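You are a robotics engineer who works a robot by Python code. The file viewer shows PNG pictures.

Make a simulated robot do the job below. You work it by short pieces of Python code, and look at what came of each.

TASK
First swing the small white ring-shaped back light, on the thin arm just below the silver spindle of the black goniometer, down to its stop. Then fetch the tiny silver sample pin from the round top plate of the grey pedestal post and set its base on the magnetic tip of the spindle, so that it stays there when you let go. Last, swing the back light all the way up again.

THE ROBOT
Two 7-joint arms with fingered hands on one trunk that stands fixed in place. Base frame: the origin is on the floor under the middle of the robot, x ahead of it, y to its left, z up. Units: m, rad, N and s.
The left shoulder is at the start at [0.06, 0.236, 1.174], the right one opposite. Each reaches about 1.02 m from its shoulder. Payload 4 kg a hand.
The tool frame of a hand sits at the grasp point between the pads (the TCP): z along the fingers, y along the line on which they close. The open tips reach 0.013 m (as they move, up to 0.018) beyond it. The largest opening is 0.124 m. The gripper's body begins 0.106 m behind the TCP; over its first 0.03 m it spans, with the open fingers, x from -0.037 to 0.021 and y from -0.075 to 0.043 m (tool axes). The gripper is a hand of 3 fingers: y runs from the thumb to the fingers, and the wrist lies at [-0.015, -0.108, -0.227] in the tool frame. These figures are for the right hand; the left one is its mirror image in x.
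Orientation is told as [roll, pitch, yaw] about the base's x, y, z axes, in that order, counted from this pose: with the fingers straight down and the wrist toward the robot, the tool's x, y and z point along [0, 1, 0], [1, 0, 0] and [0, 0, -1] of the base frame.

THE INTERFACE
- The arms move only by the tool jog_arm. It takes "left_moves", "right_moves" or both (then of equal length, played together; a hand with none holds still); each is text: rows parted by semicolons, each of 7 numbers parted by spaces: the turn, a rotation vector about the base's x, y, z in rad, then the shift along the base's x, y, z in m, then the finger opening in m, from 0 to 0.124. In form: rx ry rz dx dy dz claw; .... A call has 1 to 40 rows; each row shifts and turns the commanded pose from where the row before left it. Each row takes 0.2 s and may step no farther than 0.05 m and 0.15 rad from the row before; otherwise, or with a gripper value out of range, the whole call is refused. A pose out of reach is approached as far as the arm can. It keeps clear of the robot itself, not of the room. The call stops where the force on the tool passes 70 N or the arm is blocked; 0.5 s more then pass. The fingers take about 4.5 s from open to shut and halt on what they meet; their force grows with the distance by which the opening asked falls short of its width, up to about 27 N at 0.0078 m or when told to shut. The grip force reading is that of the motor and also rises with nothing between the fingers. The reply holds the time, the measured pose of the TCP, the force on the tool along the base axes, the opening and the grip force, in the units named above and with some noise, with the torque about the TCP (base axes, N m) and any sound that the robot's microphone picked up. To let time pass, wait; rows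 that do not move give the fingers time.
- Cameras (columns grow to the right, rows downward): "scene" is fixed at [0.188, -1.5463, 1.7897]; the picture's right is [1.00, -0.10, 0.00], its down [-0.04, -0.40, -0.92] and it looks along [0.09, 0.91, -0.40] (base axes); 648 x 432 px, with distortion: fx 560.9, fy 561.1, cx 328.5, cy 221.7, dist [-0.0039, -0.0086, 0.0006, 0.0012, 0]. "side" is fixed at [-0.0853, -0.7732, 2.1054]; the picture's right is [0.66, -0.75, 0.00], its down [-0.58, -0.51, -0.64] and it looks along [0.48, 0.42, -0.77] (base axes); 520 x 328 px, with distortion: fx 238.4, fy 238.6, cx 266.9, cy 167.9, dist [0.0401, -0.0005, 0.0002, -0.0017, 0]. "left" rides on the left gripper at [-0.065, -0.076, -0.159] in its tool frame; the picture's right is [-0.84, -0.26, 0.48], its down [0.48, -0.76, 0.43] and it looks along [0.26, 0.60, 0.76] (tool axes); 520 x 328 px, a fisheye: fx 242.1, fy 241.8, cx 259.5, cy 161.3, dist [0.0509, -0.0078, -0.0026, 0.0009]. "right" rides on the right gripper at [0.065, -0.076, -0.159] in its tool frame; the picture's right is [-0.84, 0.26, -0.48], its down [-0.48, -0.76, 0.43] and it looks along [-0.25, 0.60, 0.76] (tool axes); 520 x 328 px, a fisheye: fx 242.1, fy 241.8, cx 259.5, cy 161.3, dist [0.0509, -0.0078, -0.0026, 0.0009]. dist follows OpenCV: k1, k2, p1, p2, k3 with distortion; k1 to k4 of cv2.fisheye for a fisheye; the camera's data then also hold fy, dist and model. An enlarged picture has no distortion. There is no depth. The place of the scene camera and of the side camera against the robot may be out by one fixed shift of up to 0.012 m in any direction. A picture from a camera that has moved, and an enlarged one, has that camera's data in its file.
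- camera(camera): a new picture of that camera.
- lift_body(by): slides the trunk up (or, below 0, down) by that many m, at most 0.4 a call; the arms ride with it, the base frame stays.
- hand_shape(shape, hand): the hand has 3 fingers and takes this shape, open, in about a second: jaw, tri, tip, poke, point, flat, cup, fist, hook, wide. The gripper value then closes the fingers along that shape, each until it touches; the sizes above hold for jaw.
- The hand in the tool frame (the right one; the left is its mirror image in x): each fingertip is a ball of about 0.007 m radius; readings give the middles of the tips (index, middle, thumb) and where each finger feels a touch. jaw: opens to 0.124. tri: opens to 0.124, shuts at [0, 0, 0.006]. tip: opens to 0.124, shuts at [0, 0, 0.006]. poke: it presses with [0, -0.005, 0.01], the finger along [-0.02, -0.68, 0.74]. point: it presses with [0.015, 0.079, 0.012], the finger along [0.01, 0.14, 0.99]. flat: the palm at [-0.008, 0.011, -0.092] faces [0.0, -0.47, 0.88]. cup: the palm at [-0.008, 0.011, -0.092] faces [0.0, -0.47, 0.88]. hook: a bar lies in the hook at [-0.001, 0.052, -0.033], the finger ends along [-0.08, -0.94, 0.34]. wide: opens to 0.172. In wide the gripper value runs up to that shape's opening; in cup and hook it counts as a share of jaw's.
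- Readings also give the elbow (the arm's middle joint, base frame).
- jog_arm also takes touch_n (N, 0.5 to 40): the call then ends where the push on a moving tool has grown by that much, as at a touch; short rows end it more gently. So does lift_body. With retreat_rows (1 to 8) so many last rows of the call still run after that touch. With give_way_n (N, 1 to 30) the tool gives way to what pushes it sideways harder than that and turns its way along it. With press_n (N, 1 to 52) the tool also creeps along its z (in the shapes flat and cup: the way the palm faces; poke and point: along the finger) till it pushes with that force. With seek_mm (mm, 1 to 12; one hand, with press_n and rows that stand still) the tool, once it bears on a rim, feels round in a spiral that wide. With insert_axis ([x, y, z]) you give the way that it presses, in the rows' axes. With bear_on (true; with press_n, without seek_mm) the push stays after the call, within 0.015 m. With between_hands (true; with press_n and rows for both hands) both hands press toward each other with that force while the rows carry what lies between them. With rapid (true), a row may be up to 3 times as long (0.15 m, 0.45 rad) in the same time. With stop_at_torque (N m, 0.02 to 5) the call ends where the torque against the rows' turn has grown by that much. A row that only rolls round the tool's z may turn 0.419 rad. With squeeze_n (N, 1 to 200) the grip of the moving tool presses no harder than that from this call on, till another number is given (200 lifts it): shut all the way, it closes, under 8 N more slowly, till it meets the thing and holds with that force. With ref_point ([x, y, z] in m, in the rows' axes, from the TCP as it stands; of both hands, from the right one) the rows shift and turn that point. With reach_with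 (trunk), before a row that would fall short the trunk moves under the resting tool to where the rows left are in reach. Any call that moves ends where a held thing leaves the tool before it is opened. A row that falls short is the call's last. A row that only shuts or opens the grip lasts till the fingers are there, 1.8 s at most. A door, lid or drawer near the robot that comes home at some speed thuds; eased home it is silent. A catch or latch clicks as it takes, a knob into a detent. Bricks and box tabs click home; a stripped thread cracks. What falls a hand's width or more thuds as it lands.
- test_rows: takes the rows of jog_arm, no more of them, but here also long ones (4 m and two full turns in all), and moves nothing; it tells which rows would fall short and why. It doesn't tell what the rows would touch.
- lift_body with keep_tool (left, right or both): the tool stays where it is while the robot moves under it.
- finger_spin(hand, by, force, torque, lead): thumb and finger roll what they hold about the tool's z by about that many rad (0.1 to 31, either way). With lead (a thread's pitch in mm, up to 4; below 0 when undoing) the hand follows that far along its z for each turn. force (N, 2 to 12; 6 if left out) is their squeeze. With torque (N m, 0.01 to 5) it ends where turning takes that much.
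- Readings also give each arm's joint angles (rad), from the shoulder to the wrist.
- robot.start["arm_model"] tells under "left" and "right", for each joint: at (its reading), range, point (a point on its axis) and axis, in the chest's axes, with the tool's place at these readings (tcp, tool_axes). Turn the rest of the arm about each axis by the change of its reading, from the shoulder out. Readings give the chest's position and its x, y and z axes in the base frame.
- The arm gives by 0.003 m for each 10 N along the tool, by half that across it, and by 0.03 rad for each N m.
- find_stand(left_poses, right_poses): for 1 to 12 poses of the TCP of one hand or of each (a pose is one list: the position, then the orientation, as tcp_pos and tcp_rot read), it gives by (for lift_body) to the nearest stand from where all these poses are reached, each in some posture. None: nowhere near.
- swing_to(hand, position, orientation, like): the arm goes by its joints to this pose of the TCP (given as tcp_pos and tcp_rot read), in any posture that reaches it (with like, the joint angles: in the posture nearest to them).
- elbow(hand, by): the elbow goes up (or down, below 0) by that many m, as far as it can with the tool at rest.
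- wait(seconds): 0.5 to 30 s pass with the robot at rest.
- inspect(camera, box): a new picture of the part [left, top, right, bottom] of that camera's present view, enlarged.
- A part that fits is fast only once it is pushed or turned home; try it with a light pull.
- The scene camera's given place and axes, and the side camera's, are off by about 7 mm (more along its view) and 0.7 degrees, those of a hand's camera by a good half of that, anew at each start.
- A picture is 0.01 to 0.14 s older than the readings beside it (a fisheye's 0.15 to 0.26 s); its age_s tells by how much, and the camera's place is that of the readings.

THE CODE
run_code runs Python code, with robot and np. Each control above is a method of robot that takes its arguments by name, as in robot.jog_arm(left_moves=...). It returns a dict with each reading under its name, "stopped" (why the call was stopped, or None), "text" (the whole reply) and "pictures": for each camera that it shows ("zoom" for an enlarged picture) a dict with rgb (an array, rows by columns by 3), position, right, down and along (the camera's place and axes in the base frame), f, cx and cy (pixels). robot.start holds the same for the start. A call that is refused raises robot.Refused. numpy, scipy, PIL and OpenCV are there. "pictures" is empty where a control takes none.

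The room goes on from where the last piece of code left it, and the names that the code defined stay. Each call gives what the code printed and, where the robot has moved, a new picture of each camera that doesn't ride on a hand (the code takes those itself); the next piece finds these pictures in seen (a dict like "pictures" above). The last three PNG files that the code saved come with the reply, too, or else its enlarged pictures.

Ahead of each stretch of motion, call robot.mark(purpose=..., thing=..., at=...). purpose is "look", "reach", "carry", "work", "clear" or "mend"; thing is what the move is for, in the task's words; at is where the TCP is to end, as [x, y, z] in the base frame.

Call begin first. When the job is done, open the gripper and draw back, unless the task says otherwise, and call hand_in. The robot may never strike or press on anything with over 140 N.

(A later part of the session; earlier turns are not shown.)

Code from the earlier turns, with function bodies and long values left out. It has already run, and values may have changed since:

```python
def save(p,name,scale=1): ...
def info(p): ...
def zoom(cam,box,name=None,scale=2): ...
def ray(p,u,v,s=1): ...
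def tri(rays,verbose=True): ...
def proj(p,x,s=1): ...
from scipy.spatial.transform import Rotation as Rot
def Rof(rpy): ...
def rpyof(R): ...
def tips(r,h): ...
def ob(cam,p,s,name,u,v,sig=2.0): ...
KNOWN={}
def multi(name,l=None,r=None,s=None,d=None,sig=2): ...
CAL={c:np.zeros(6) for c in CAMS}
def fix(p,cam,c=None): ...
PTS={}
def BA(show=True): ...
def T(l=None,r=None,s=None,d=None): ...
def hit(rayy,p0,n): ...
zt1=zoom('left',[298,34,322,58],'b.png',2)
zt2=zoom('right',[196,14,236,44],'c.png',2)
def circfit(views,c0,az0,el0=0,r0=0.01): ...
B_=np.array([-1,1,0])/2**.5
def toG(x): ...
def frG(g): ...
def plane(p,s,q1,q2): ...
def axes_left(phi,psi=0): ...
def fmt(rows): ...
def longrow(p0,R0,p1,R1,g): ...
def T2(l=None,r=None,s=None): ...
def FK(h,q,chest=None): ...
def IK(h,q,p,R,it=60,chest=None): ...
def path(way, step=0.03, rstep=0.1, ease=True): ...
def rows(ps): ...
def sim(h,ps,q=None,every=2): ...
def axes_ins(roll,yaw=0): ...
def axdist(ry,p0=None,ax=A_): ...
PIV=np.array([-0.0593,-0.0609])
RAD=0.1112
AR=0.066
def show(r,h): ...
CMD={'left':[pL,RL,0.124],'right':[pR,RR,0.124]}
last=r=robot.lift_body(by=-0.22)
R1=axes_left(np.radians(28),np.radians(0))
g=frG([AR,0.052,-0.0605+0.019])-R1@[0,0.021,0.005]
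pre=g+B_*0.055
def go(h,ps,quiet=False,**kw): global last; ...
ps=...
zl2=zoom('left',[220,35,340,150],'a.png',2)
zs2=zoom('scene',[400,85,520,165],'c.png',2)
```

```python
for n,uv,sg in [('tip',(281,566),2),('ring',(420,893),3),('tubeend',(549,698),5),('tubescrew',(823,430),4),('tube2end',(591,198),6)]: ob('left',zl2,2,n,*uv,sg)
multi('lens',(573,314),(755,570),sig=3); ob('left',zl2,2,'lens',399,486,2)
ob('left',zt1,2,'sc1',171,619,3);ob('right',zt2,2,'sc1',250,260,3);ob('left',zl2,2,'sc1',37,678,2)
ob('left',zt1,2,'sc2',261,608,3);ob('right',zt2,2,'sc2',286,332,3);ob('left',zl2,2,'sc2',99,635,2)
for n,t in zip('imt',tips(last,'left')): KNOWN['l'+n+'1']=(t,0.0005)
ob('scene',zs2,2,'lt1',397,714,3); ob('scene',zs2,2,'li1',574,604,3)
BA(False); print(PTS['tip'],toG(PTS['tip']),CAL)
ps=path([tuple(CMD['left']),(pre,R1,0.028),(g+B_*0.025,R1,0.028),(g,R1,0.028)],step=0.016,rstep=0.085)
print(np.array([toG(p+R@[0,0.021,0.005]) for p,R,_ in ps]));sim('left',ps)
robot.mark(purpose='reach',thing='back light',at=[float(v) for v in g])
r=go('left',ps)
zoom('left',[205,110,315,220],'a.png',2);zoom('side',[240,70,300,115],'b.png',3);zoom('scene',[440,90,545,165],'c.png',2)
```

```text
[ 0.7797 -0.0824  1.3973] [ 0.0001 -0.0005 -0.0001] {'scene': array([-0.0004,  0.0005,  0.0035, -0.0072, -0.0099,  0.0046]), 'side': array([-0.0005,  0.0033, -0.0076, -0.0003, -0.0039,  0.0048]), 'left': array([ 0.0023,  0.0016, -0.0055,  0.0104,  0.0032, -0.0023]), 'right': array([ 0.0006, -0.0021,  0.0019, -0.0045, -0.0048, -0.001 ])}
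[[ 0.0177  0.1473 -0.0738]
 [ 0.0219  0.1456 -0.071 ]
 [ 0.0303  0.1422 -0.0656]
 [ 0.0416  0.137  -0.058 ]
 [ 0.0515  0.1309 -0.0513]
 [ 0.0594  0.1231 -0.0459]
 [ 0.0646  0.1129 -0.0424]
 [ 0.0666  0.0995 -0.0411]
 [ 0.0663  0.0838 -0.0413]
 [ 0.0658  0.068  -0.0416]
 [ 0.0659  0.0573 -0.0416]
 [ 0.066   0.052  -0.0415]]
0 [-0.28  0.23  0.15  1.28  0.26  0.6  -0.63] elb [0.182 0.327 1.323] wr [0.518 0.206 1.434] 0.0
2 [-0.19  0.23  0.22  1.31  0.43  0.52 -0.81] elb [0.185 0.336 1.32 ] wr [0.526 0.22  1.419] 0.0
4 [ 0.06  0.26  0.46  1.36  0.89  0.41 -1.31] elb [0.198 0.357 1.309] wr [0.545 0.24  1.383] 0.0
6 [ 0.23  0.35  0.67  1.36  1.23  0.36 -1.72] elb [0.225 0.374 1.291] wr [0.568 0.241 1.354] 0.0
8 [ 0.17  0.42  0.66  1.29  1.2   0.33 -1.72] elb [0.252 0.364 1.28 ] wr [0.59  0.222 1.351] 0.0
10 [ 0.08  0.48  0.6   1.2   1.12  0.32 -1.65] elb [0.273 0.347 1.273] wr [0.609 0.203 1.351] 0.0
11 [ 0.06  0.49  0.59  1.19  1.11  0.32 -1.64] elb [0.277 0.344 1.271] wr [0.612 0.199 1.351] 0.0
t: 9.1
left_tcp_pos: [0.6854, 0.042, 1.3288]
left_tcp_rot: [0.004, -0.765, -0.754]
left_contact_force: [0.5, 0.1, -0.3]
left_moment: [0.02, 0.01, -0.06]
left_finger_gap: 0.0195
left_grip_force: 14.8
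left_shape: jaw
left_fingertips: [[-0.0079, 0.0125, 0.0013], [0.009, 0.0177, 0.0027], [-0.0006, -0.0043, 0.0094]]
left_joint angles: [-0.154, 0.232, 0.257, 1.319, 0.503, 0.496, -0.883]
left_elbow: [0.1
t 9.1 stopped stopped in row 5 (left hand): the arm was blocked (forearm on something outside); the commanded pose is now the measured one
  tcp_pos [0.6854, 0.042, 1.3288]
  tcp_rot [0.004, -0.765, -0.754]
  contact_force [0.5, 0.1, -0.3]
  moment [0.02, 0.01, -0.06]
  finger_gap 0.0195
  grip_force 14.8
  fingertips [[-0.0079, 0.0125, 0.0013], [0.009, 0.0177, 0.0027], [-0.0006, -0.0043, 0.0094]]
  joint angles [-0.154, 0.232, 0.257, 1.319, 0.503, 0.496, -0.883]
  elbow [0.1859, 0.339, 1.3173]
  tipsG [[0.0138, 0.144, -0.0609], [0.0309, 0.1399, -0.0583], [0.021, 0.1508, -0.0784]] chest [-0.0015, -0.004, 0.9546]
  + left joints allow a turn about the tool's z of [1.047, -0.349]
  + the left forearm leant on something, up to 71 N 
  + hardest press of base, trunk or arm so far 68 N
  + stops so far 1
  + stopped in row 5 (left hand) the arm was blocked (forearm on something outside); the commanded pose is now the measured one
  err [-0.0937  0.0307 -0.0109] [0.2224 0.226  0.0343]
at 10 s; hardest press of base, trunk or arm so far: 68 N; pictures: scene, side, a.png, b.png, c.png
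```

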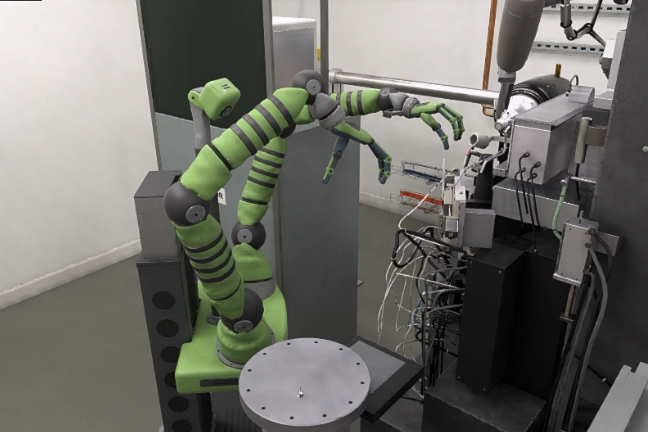

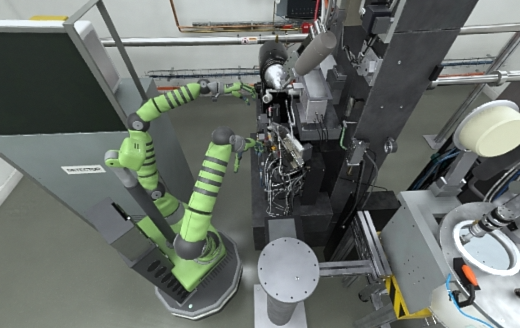

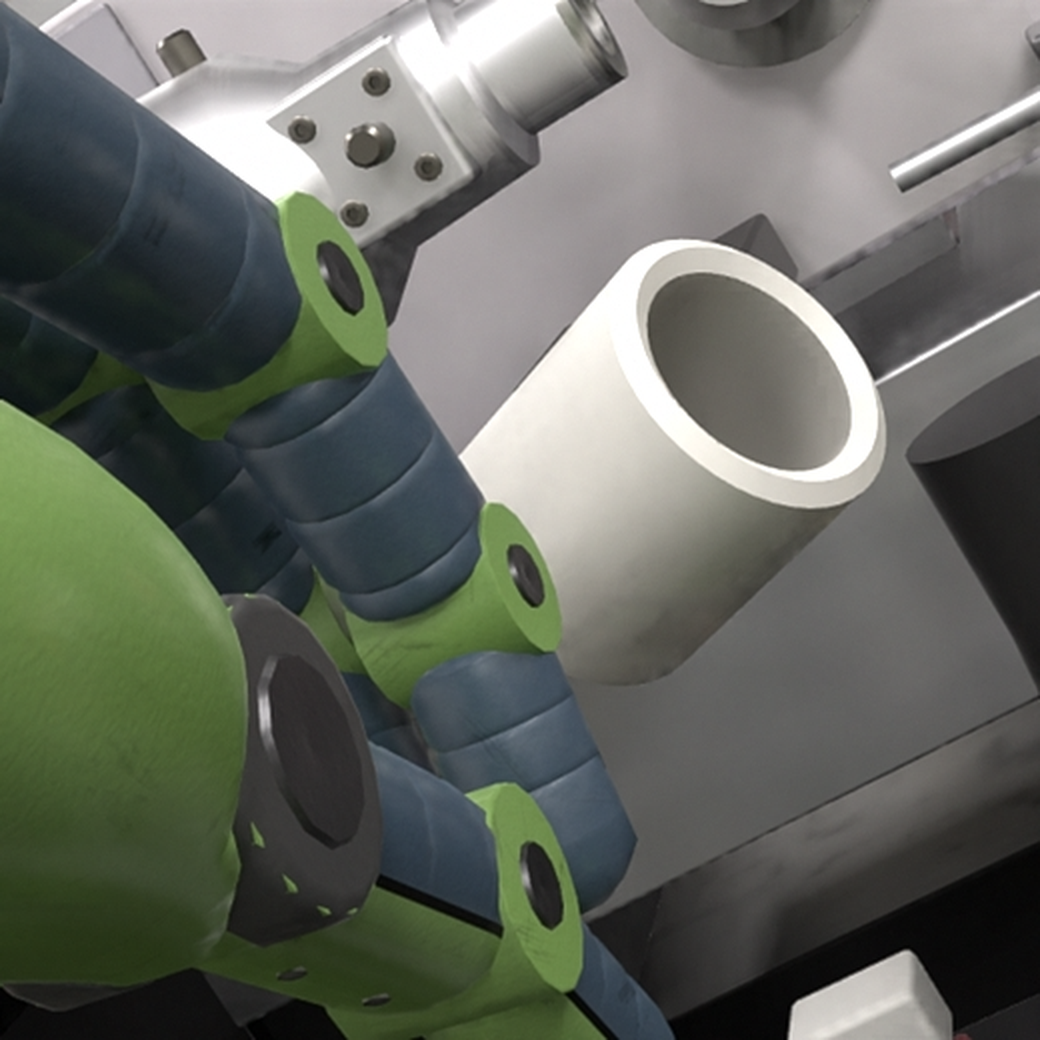

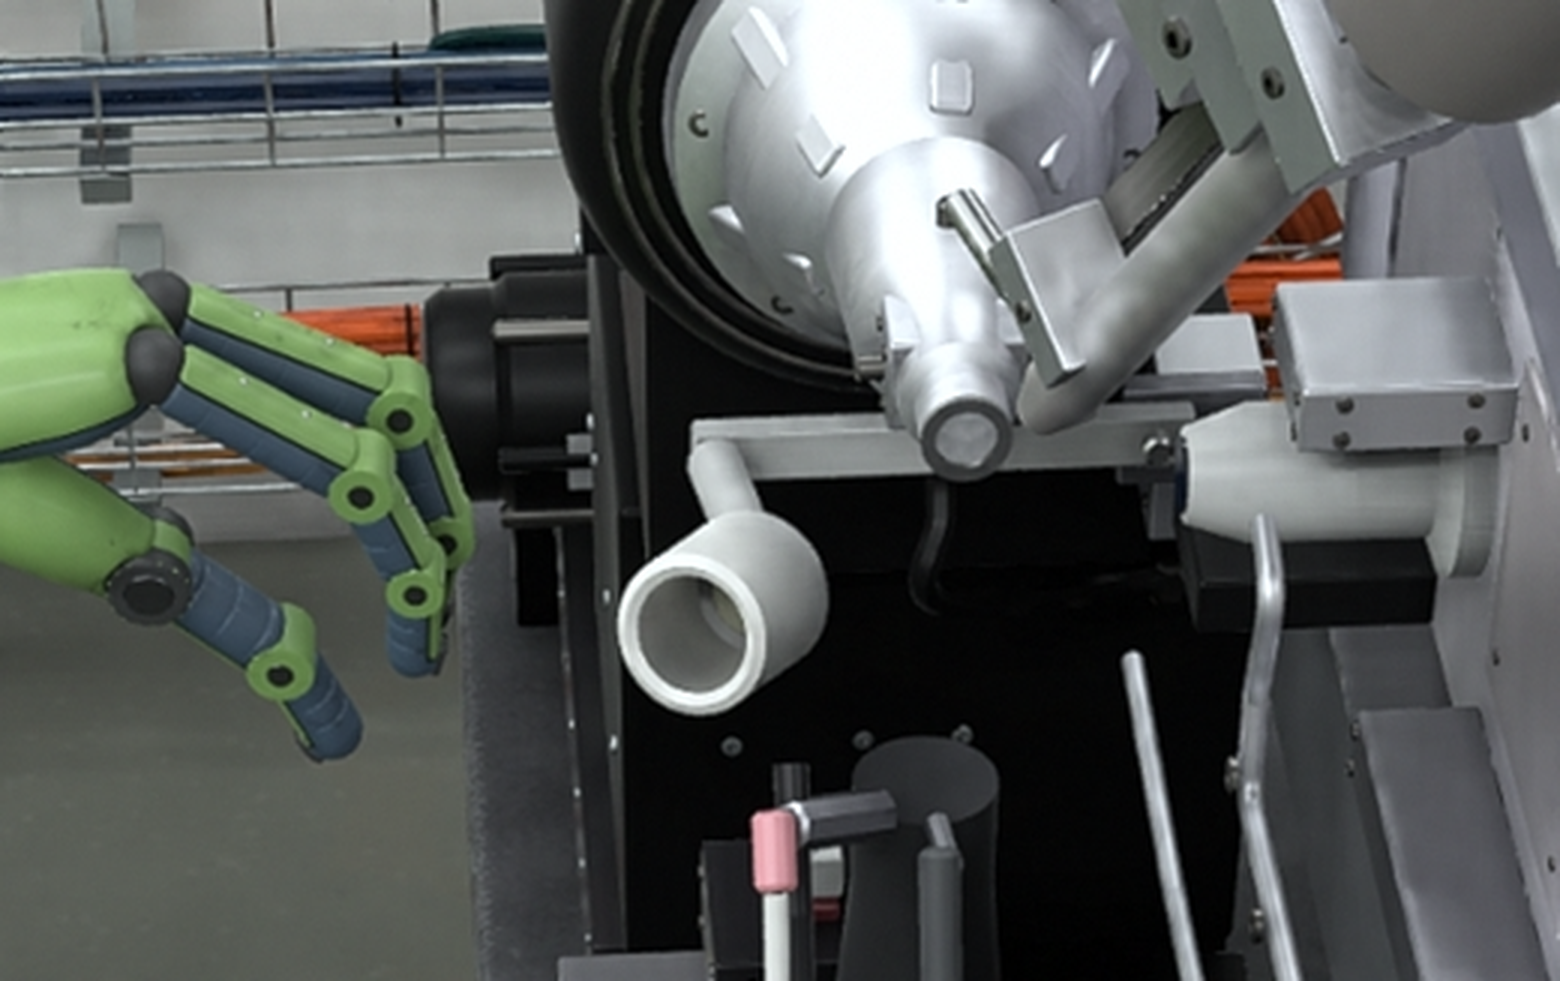

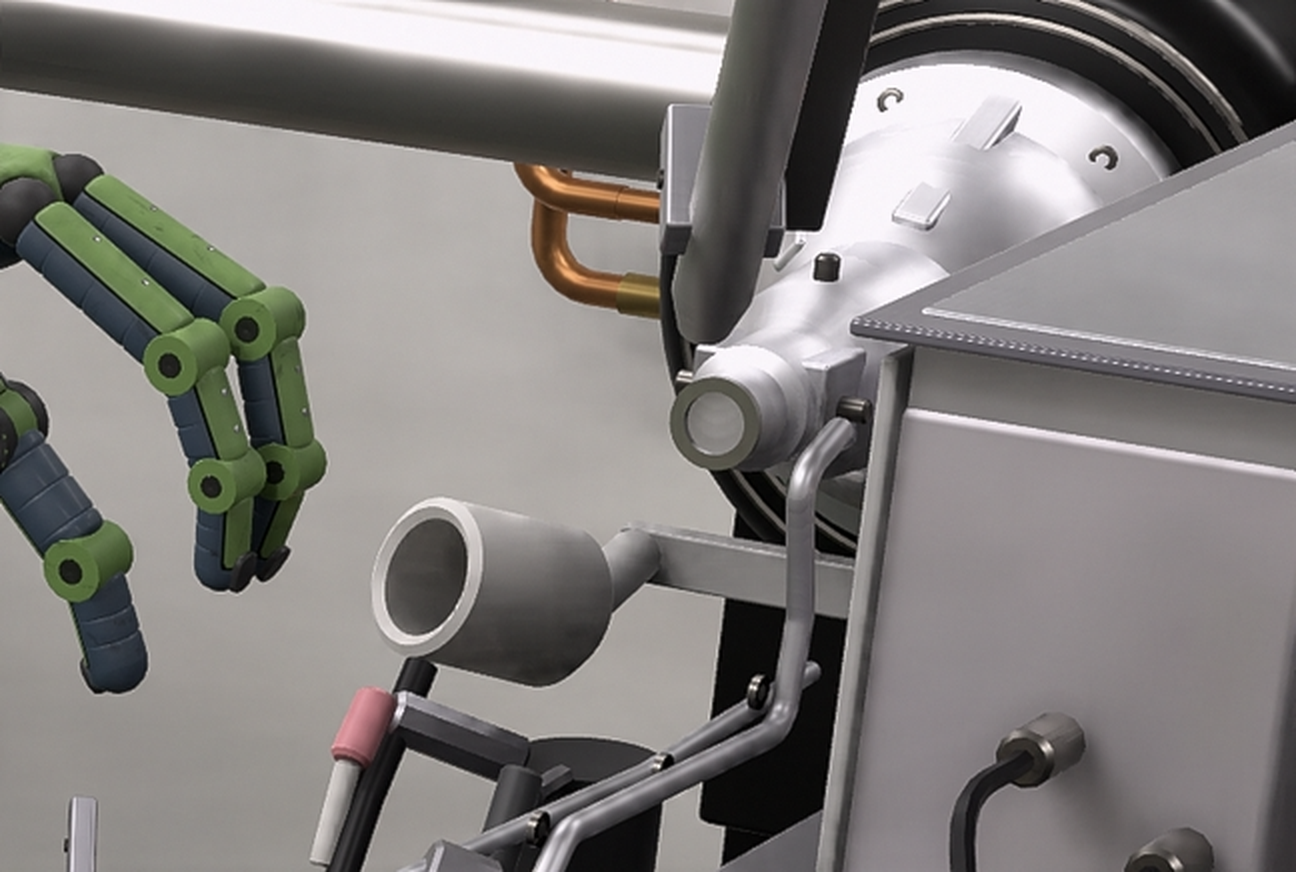

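```python
print(last['text'])
zb2=zoom('side',[110,80,200,160],'a.png',3); za2=zoom('scene',[240,80,340,170],'b.png',2)
q=np.array(last['left_joint angles']); x,Rx,P,Ax=FK('left',q)
print(proj(fix(zb2,'side'),P[3],3),proj(fix(za2,'scene'),P[3],2))
for k in range(14):
    x_,_,P,Ax=FK('left',q);J=np.vstack([np.cross(Ax,x_-P).T,Ax.T]);n=np.linalg.svd(J)[2][-1]
    if FK('left',q+0.01*n)[2][3][1]>P[3][1]: n=-n
    print(np.round(q,2),P[3]); q,_=IK('left',q+0.15*n,x,Rx)
```

```text
t: 9.1
left_tcp_pos: [0.6854, 0.042, 1.3288]
left_tcp_rot: [0.004, -0.765, -0.754]
left_contact_force: [0.5, 0.1, -0.3]
left_moment: [0.02, 0.01, -0.06]
left_finger_gap: 0.0195
left_grip_force: 14.8
left_shape: jaw
left_fingertips: [[-0.0079, 0.0125, 0.0013], [0.009, 0.0177, 0.0027], [-0.0006, -0.0043, 0.0094]]
left_joint angles: [-0.154, 0.232, 0.257, 1.319, 0.503, 0.496, -0.883]
left_elbow: [0.1859, 0.339, 1.3173]
right_tcp_pos: [0.3571, -0.257, 1.3236]
right_tcp_rot: [0.003, -0.001, 0.002]
right_contact_force: [-0.2, -0.1, -0.5]
right_moment: [0.0, -0.04, 0.01]
right_finger_gap: 0.1237
right_grip_force: 0.0
right_shape: jaw
right_fingertips: [[0.0085, 0.0686, 0.0052], [-0.0088, 0.0682, 0.0048], [0.0002, -0.069, 0.0022]]
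right_joint angles: [-0.124, -0.305, 0.387, 1.45, -0.456, 1.522, 0.316]
right_elbow: [-0.0264, -0.3647, 1.3229]
left joints allow a turn about the tool's z of: [1.047, -0.349]
the left forearm leant on something, up to 71 N
trunk travel left (down, up): [-0.318, 0.272]
chest position: [-0.0015, -0.004, 0.9546]
chest axes: [[1.0, 0.0008, 0.0012], [-0.0008, 1.0, 0.0051], [-0.0012, -0.0051, 1.0]]
hardest press of base, trunk or arm so far: 68 N
stops so far: 1
stopped in row 5 (left hand): the arm was blocked (forearm on something outside); the commanded pose is now the measured one
[566.7404 534.0937] [545.6016 419.5946]
[-0.15  0.23  0.26  1.32  0.5   0.5  -0.88] [0.1829 0.334  1.3203]
[-0.24  0.23  0.15  1.32  0.56  0.51 -0.92] [0.1804 0.3284 1.3226]
[-0.32  0.23  0.05  1.32  0.61  0.52 -0.95] [0.178  0.3228 1.3248]
[-0.4   0.23 -0.06  1.32  0.67  0.53 -0.99] [0.1758 0.3171 1.3269]
[-0.49  0.23 -0.17  1.32  0.72  0.54 -1.02] [0.1737 0.3112 1.3289]
[-0.57  0.23 -0.28  1.32  0.77  0.56 -1.05] [0.1716 0.305  1.3308]
[-0.65  0.24 -0.39  1.32  0.82  0.57 -1.07] [0.1696 0.2985 1.3326]
[-0.74  0.25 -0.5   1.32  0.87  0.59 -1.1 ] [0.1676 0.2914 1.3343]
[-0.82  0.26 -0.61  1.32  0.93  0.61 -1.13] [0.1657 0.2837 1.336 ]
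[-0.89  0.28 -0.71  1.32  0.98  0.63 -1.16] [0.1639 0.2751 1.3376]
[-0.97  0.3  -0.82  1.32  1.04  0.66 -1.19] [0.1621 0.2655 1.339 ]
[-1.03  0.32 -0.93  1.32  1.1   0.69 -1.21] [0.1605 0.2546 1.3402]
[-1.09  0.35 -1.04  1.32  1.17  0.72 -1.24] [0.1593 0.2421 1.3411]
[-1.15  0.39 -1.14  1.32  1.24  0.76 -1.26] [0.1585 0.2279 1.3414]
at 10 s; hardest press of base, trunk or arm so far: 68 N; pictures: a.png, b.png
```

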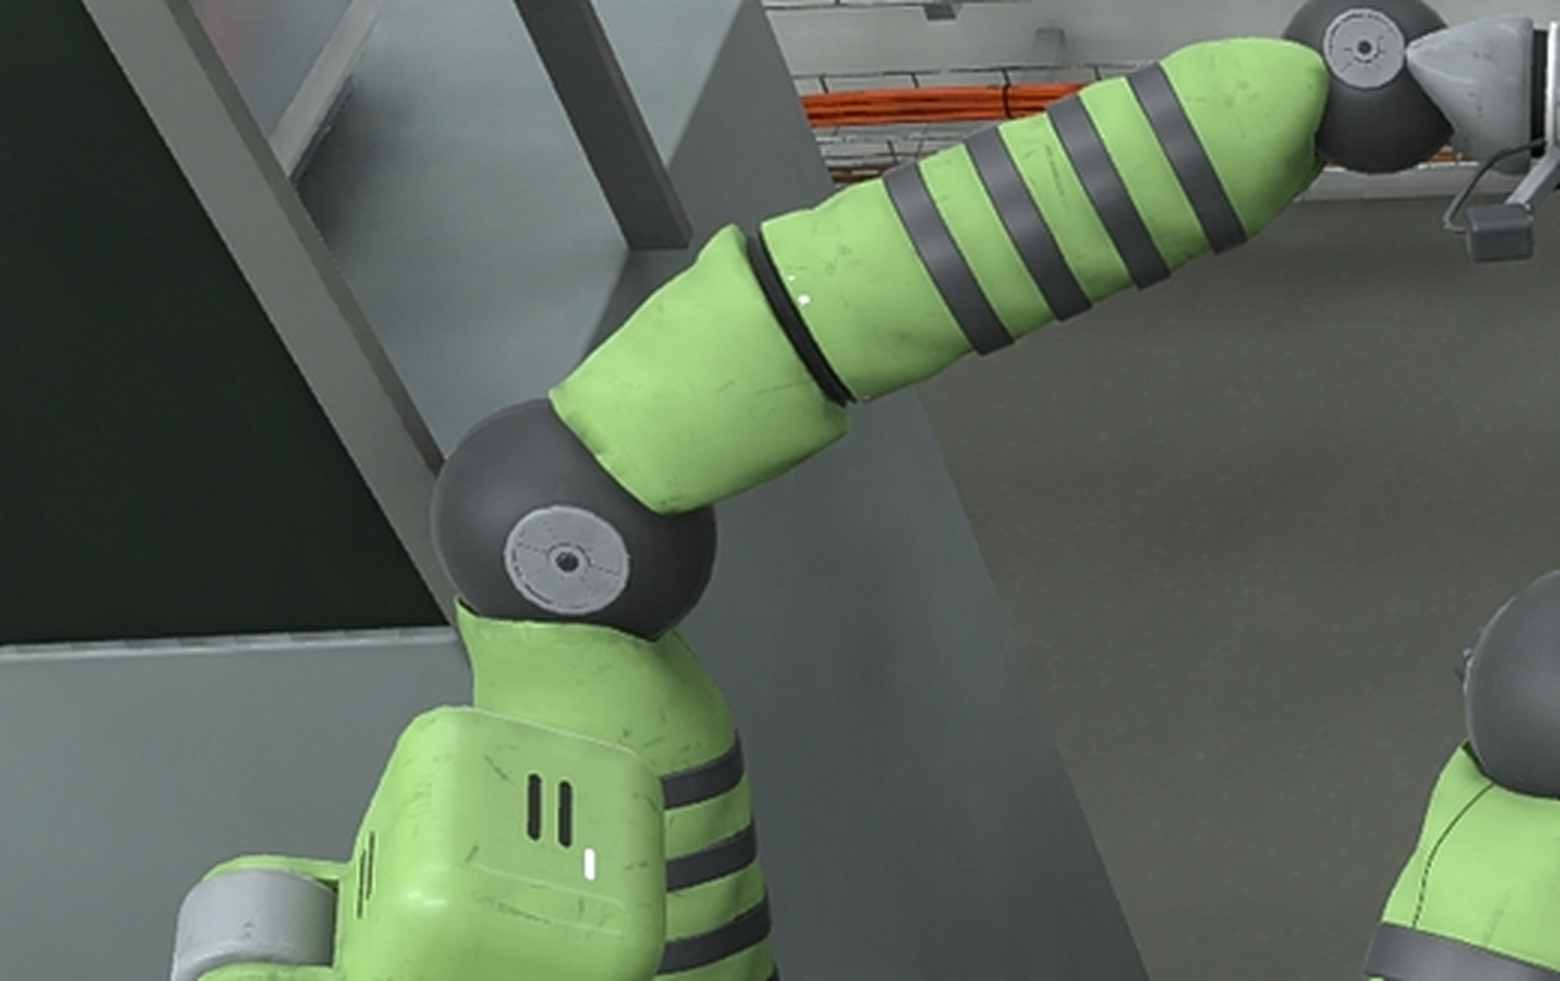

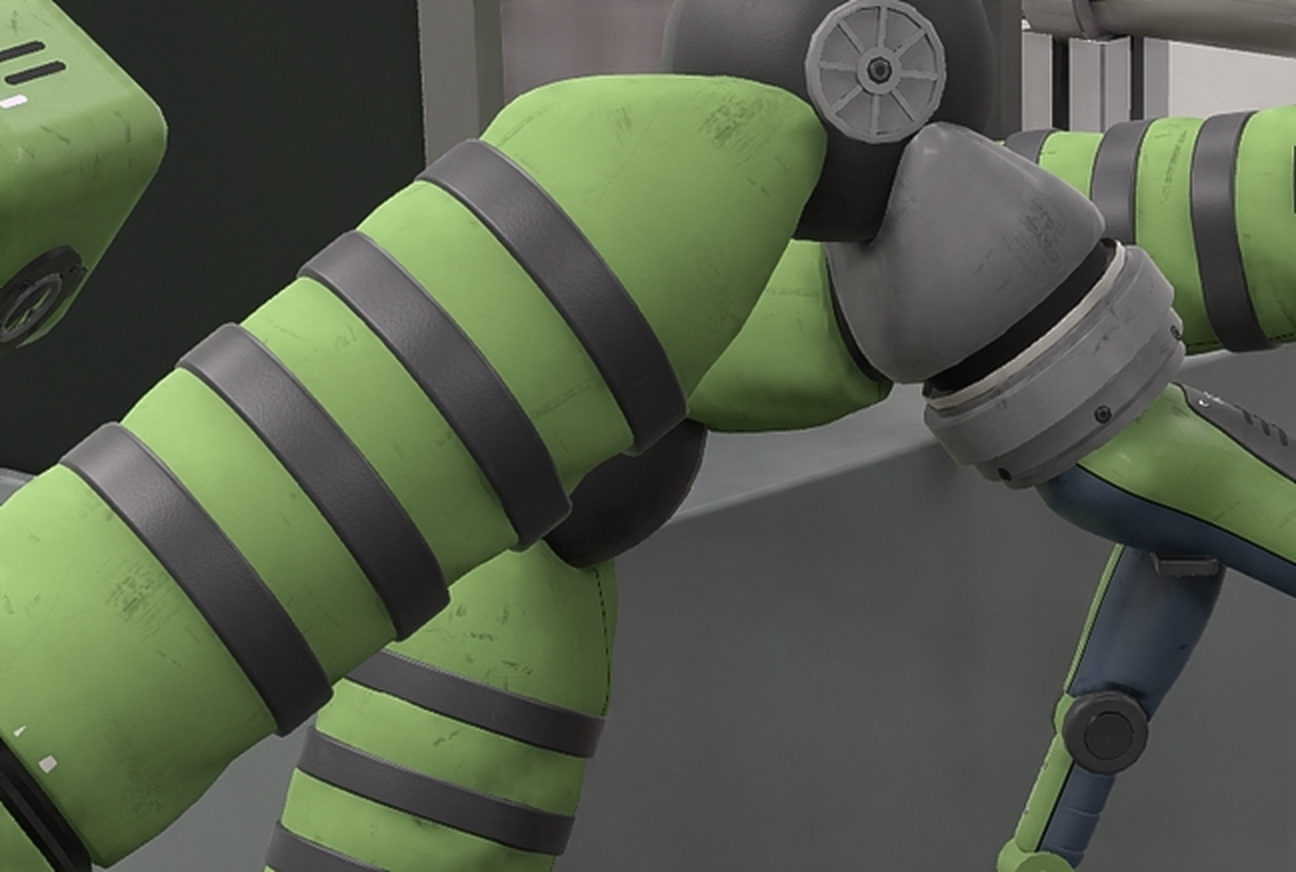

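```python
robot.mark(purpose='mend',thing='back light',at=[float(v) for v in CMD['left'][0]])
last=r=robot.elbow(hand='left',by=0.019); show(r,'left')
CMD['left']=[np.array(r['left_tcp_pos']),Rof(r['left_tcp_rot']),0.028]
print(r['right_tcp_pos'],r['right_tcp_rot'])
ps=path([tuple(CMD['left']),(pre,R1,0.028),(g+B_*0.025,R1,0.028),(g,R1,0.028)],step=0.016,rstep=0.085)
q=sim('left',ps)
sim('left',path([(g,R1,0.028),(g+[0,0,-0.07]-0.015*B_,axes_left(np.radians(38)),0.028)]),q)
```

```text
t 11.4 stopped None
  tcp_pos [0.6895, 0.0439, 1.3258]
  tcp_rot [-0.003, -0.762, -0.749]
  contact_force [-1.9, 0.4, 1.2]
  moment [0.03, -0.01, -0.03]
  finger_gap 0.0343
  grip_force 0.0
  fingertips [[-0.008, 0.0239, 0.0049], [0.009, 0.0234, 0.0055], [-0.0001, -0.0253, 0.0077]]
  joint angles [-0.75, 0.255, -0.508, 1.316, 0.867, 0.586, -1.094]
  elbow [0.1706, 0.2926, 1.3343]
  tipsG [[0.0184, 0.1317, -0.0586], [0.0354, 0.1323, -0.0594], [0.0251, 0.1656, -0.0946]] chest [-0.0001, -0.0017, 0.9546]
  + the left forearm leant on something, up to 33 N 
  + hardest press of base, trunk or arm so far 68 N
  + stops so far 1
[0.36, -0.2553, 1.3243] [0.001, 0.001, 0.0]
0 [-0.75  0.26 -0.51  1.31  0.87  0.59 -1.09] elb [0.172 0.29  1.334] wr [0.529 0.215 1.416] 0.0
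2 [-0.65  0.26 -0.43  1.33  1.07  0.56 -1.3 ] elb [0.178 0.297 1.331] wr [0.538 0.227 1.399] 0.0
4 [-0.5   0.28 -0.31  1.36  1.48  0.58 -1.71] elb [0.194 0.306 1.324] wr [0.56  0.241 1.364] 0.0
6 [-0.46  0.34 -0.28  1.33  1.64  0.61 -1.84] elb [0.216 0.297 1.317] wr [0.582 0.232 1.349] 0.0
8 [-0.47  0.41 -0.28  1.24  1.61  0.58 -1.79] elb [0.237 0.28  1.309] wr [0.602 0.21  1.352] 0.0
10 [-0.47  0.45 -0.28  1.19  1.6   0.58 -1.77] elb [0.249 0.272 1.304] wr [0.612 0.199 1.351] 0.0
0 [-0.47  0.45 -0.28  1.19  1.6   0.58 -1.77] elb [0.249 0.272 1.304] wr [0.612 0.199 1.351] 0.0
2 [-0.48  0.47 -0.3   1.2   1.54  0.57 -1.72] elb [0.252 0.267 1.303] wr [0.617 0.195 1.342] 0.0
4 [-0.5   0.5  -0.33  1.2   1.43  0.57 -1.63] elb [0.26  0.258 1.3  ] wr [0.625 0.186 1.328] 0.0
5 [-0.51  0.5  -0.34  1.2   1.41  0.57 -1.61] elb [0.261 0.256 1.299] wr [0.627 0.185 1.325] 0.0
at 11 s; hardest press of base, trunk or arm so far: 68 N; pictures: scene, side
```

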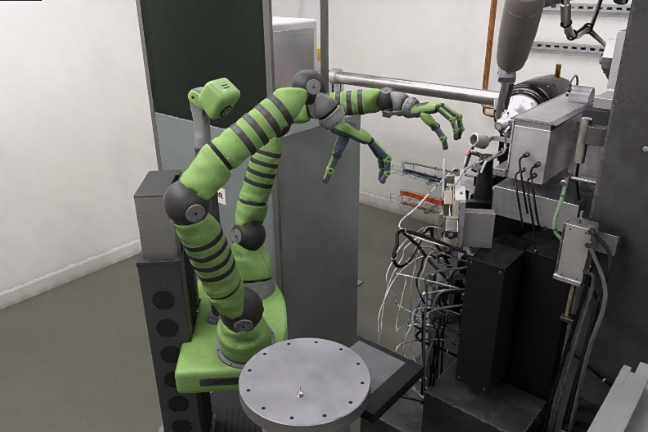

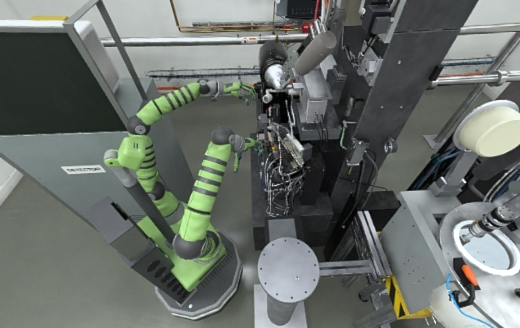

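```python
robot.mark(purpose='reach',thing='back light',at=[float(v) for v in g])
r=go('left',ps)
zoom('left',[205,110,315,220],'a.png',2);zoom('side',[240,70,300,115],'b.png',3);zoom('scene',[440,90,545,165],'c.png',2)
```

```text
t 13.9 stopped None
  tcp_pos [0.7781, 0.0122, 1.3408]
  tcp_rot [0.005, -1.089, -0.795]
  contact_force [-0.2, -1.0, 0.6]
  moment [0.0, -0.01, 0.02]
  finger_gap 0.0297
  grip_force 0.1
  fingertips [[-0.0086, 0.0199, 0.0037], [0.0083, 0.0214, 0.005], [-0.0005, -0.0223, 0.0083]]
  joint angles [-0.469, 0.445, -0.267, 1.199, 1.62, 0.581, -1.796]
  elbow [0.2479, 0.276, 1.3052]
  tipsG [[0.0572, 0.0551, -0.0407], [0.0741, 0.0532, -0.0399], [0.0655, 0.0706, -0.0802]] chest [0.0002, -0.0018, 0.9546]
  + left joints allow a turn about the tool's z of [0.873, -2.094]
  + hardest press of base, trunk or arm so far 68 N
  + stops so far 1
  err [-0.001   0.0009  0.0011] [-0.0033 -0.0065 -0.0052]
at 14 s; hardest press of base, trunk or arm so far: 68 N; pictures: scene, side, a.png, b.png, c.png
```

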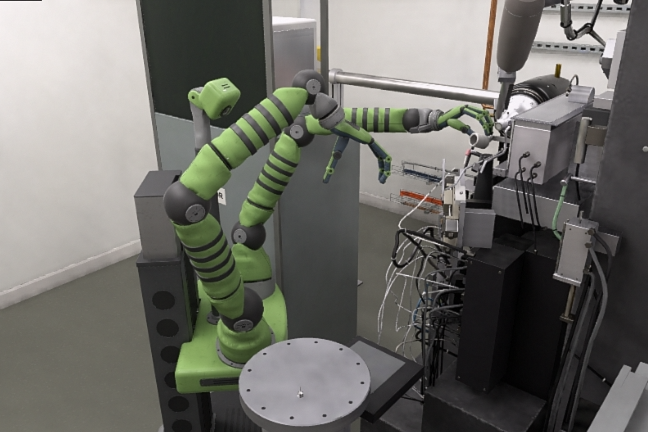

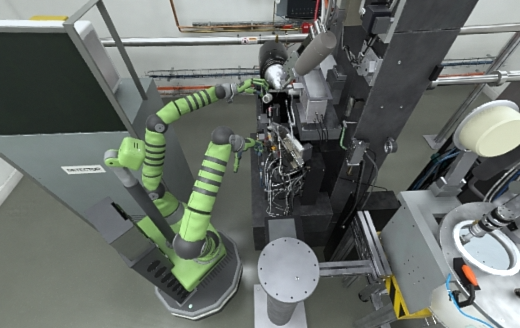

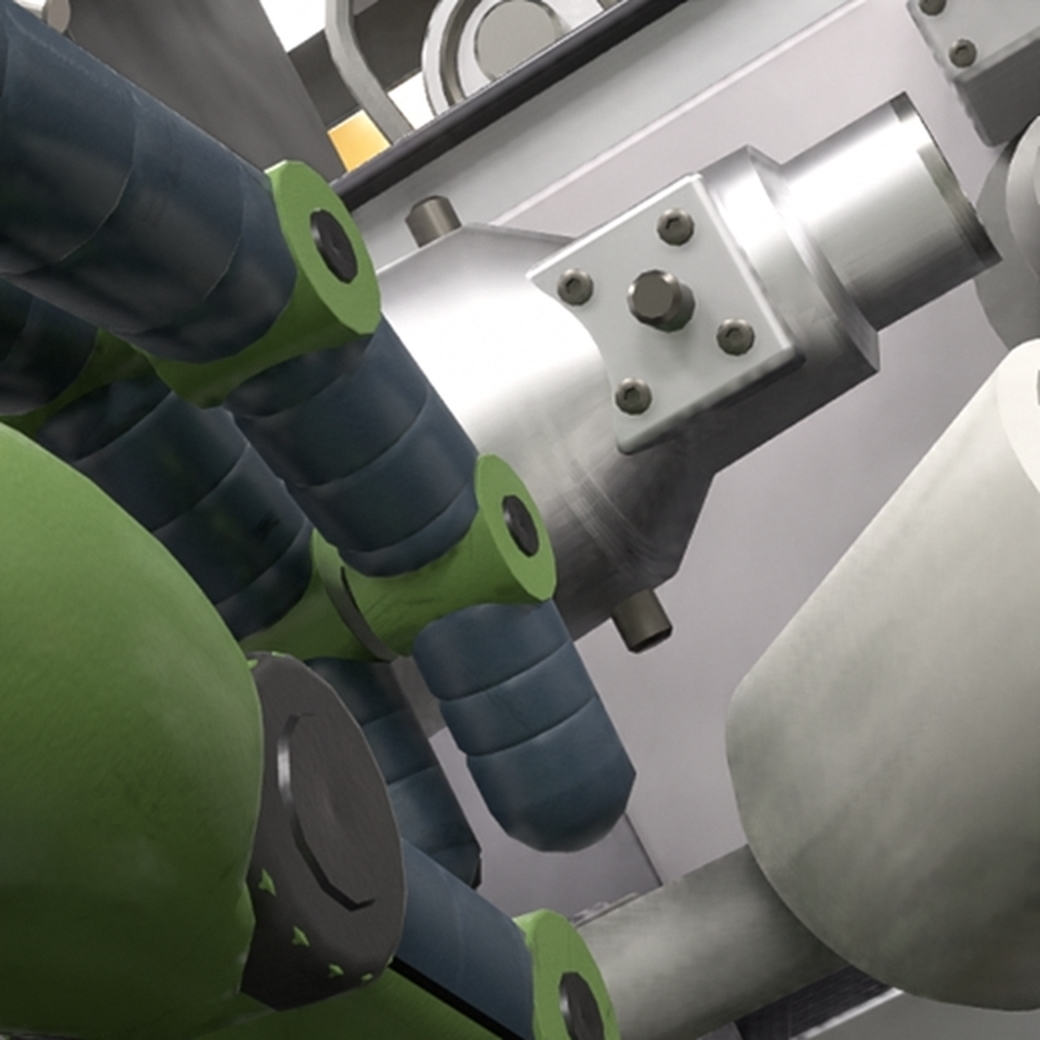

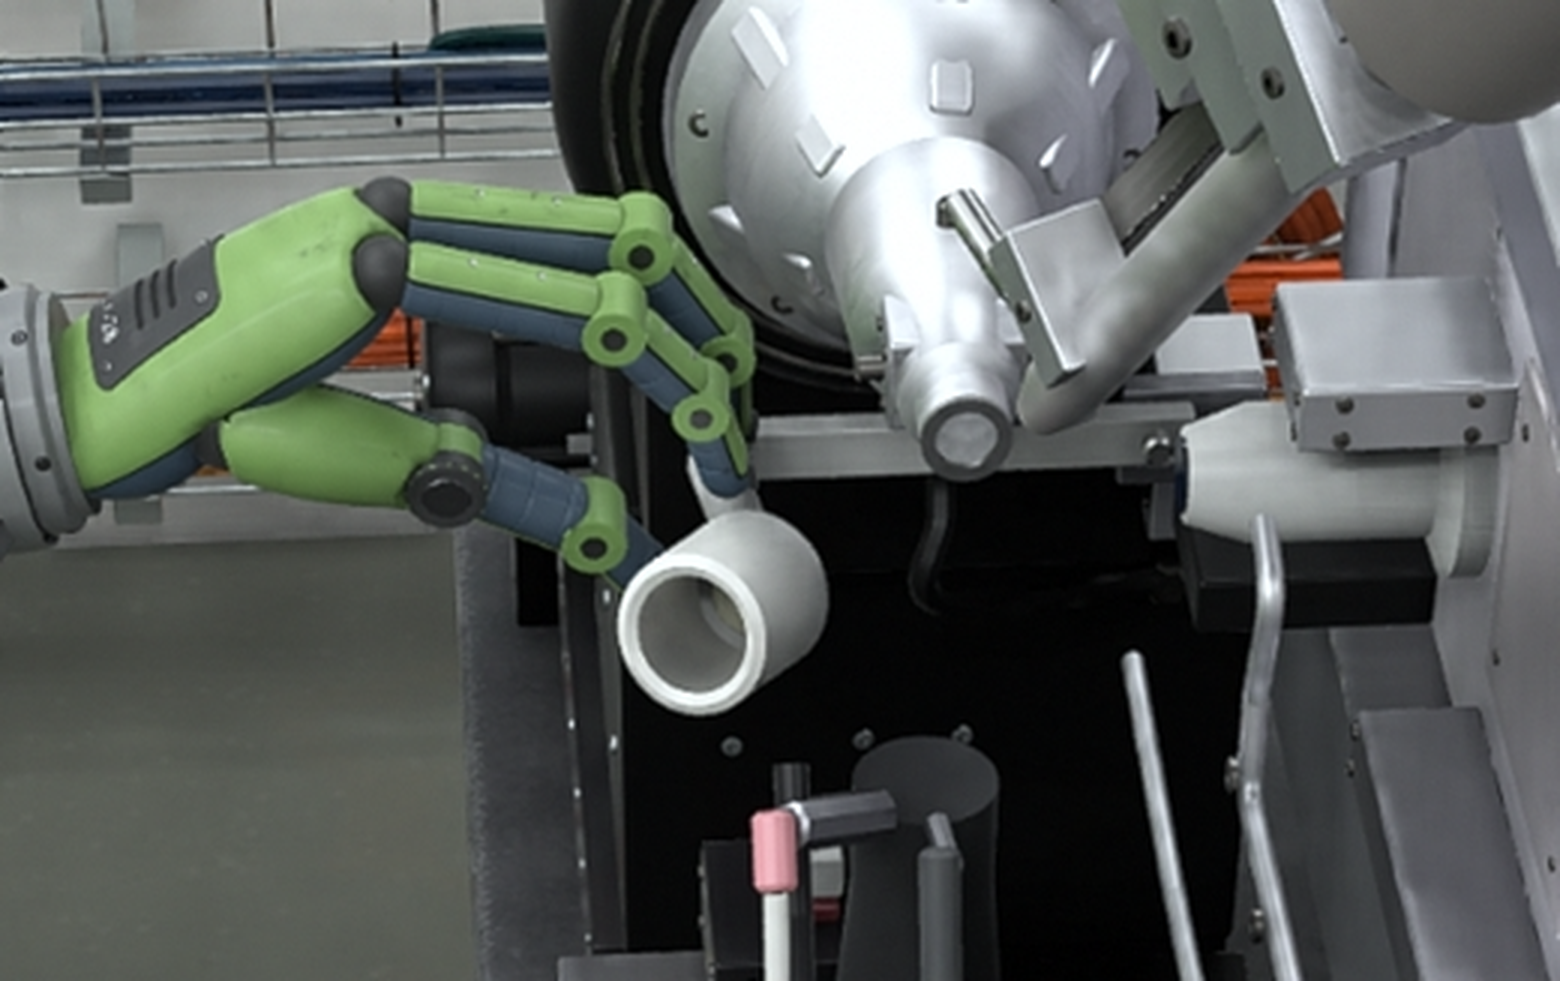

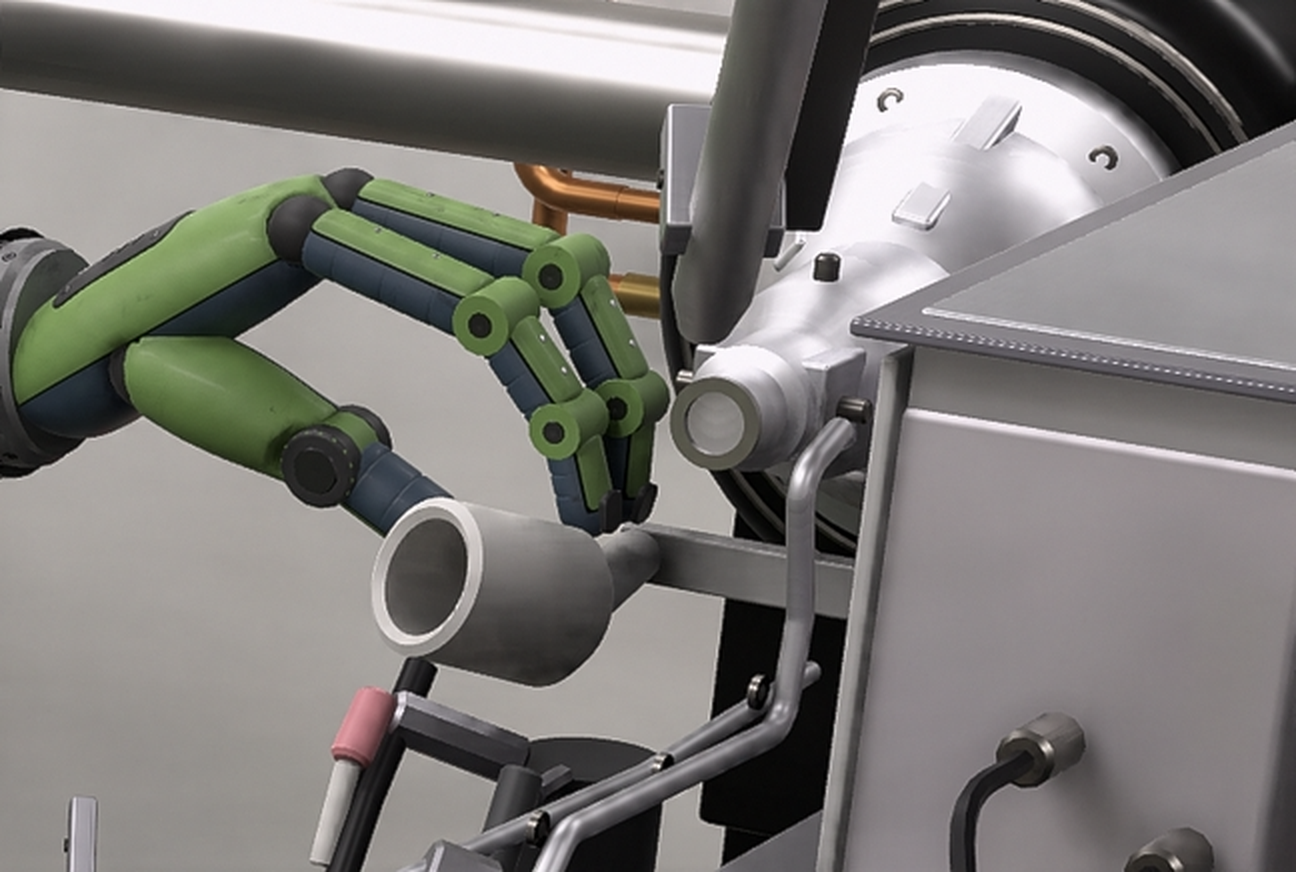

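```python
r_b=last
zl3=zoom('left',[205,110,315,220]);zd3=zoom('side',[240,70,300,115]);zs3=zoom('scene',[440,90,545,165])
Rb=Rof(r_b['left_tcp_rot']);pb_=np.array(r_b['left_tcp_pos'])
for nm,s_,d_ in [('iDIP',(553,432),(701,418)),('iPIP',(480,326),(613,340)),('mPIP',(549,277),(640,257)),('mDIP',(617,408),(727,361)),('iMCP',(303,229),(389,274)),('mMCP',(347,197),(381,208)),('tMCP',(315,467),(443,498))]:
    x,e=tri([ray(fix(zs3,'scene'),*s_,2),ray(fix(zd3,'side'),*d_,3)]);print(nm,(x-pb_)@Rb,e)
FT=np.array([0,0.0206,0.0044])
def arcpose(al,phi,off=FT,rad=RAD-0.002,gp=0.028,a=AR):
    R=axes_left(np.radians(phi)); al=np.radians(al)
    return (frG([a,PIV[0]+rad*np.cos(al),PIV[1]-rad*np.sin(al)])-R@off,R,gp)
ps=[tuple(CMD['left'])]+[arcpose(al,28+max(0,al+6)*0.2) for al in np.arange(-7.5,21,2.5)]
robot.mark(purpose='work',thing='back light',at=[float(v) for v in ps[-1][0]])
r=go('left',ps,touch_n=7)
zoom('left',[205,70,345,230],'a.png',2);zd4=zoom('side',[240,75,300,120],'b.png',3);zs4=zoom('scene',[440,105,545,180],'c.png',2)
```

```text
iDIP [-0.0191  0.0349 -0.0099] [0.0003 0.0003]
iPIP [-0.021   0.046  -0.0397] [0.0002 0.0002]
mPIP [-0.0009  0.0581 -0.0375] [0.0003 0.0003]
mDIP [-0.      0.0415 -0.0049] [0.0004 0.0004]
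iMCP [-0.014   0.0349 -0.0944] [0.0003 0.0003]
mMCP [ 0.0104  0.0373 -0.097 ] [0.0001 0.0001]
tMCP [-0.0176 -0.0127 -0.0576] [0.0003 0.0003]
t 17.0 stopped None
  tcp_pos [0.7842, 0.0056, 1.2848]
  tcp_rot [-0.001, -1.002, -0.791]
  contact_force [-0.2, 0.4, 1.1]
  moment [-0.08, -0.01, 0.0]
  finger_gap 0.0285
  grip_force 0.0
  fingertips [[-0.0079, 0.0208, 0.0051], [0.0083, 0.0214, 0.005], [-0.0005, -0.0223, 0.0083]]
  joint angles [-0.485, 0.464, -0.307, 1.264, 1.6, 0.583, -1.805]
  elbow [0.2518, 0.267, 1.3053]
  tipsG [[0.0576, 0.0432, -0.0978], [0.0738, 0.0428, -0.0973], [0.0651, 0.0636, -0.1359]] chest [0.0001, -0.0017, 0.9543]
  + left_touch [[-0.0118, 0.0201, 0.0132], [0.0041, 0.018, 0.0126], None]
  + left joints allow a turn about the tool's z of [1.047, -2.269]
  + hardest press of base, trunk or arm so far 68 N
  + stops so far 1
  err [-0.0006 -0.0001  0.0005] [-0.0079 -0.0071 -0.0064]
at 17 s; hardest press of base, trunk or arm so far: 68 N; pictures: scene, side, a.png, b.png, c.png
```

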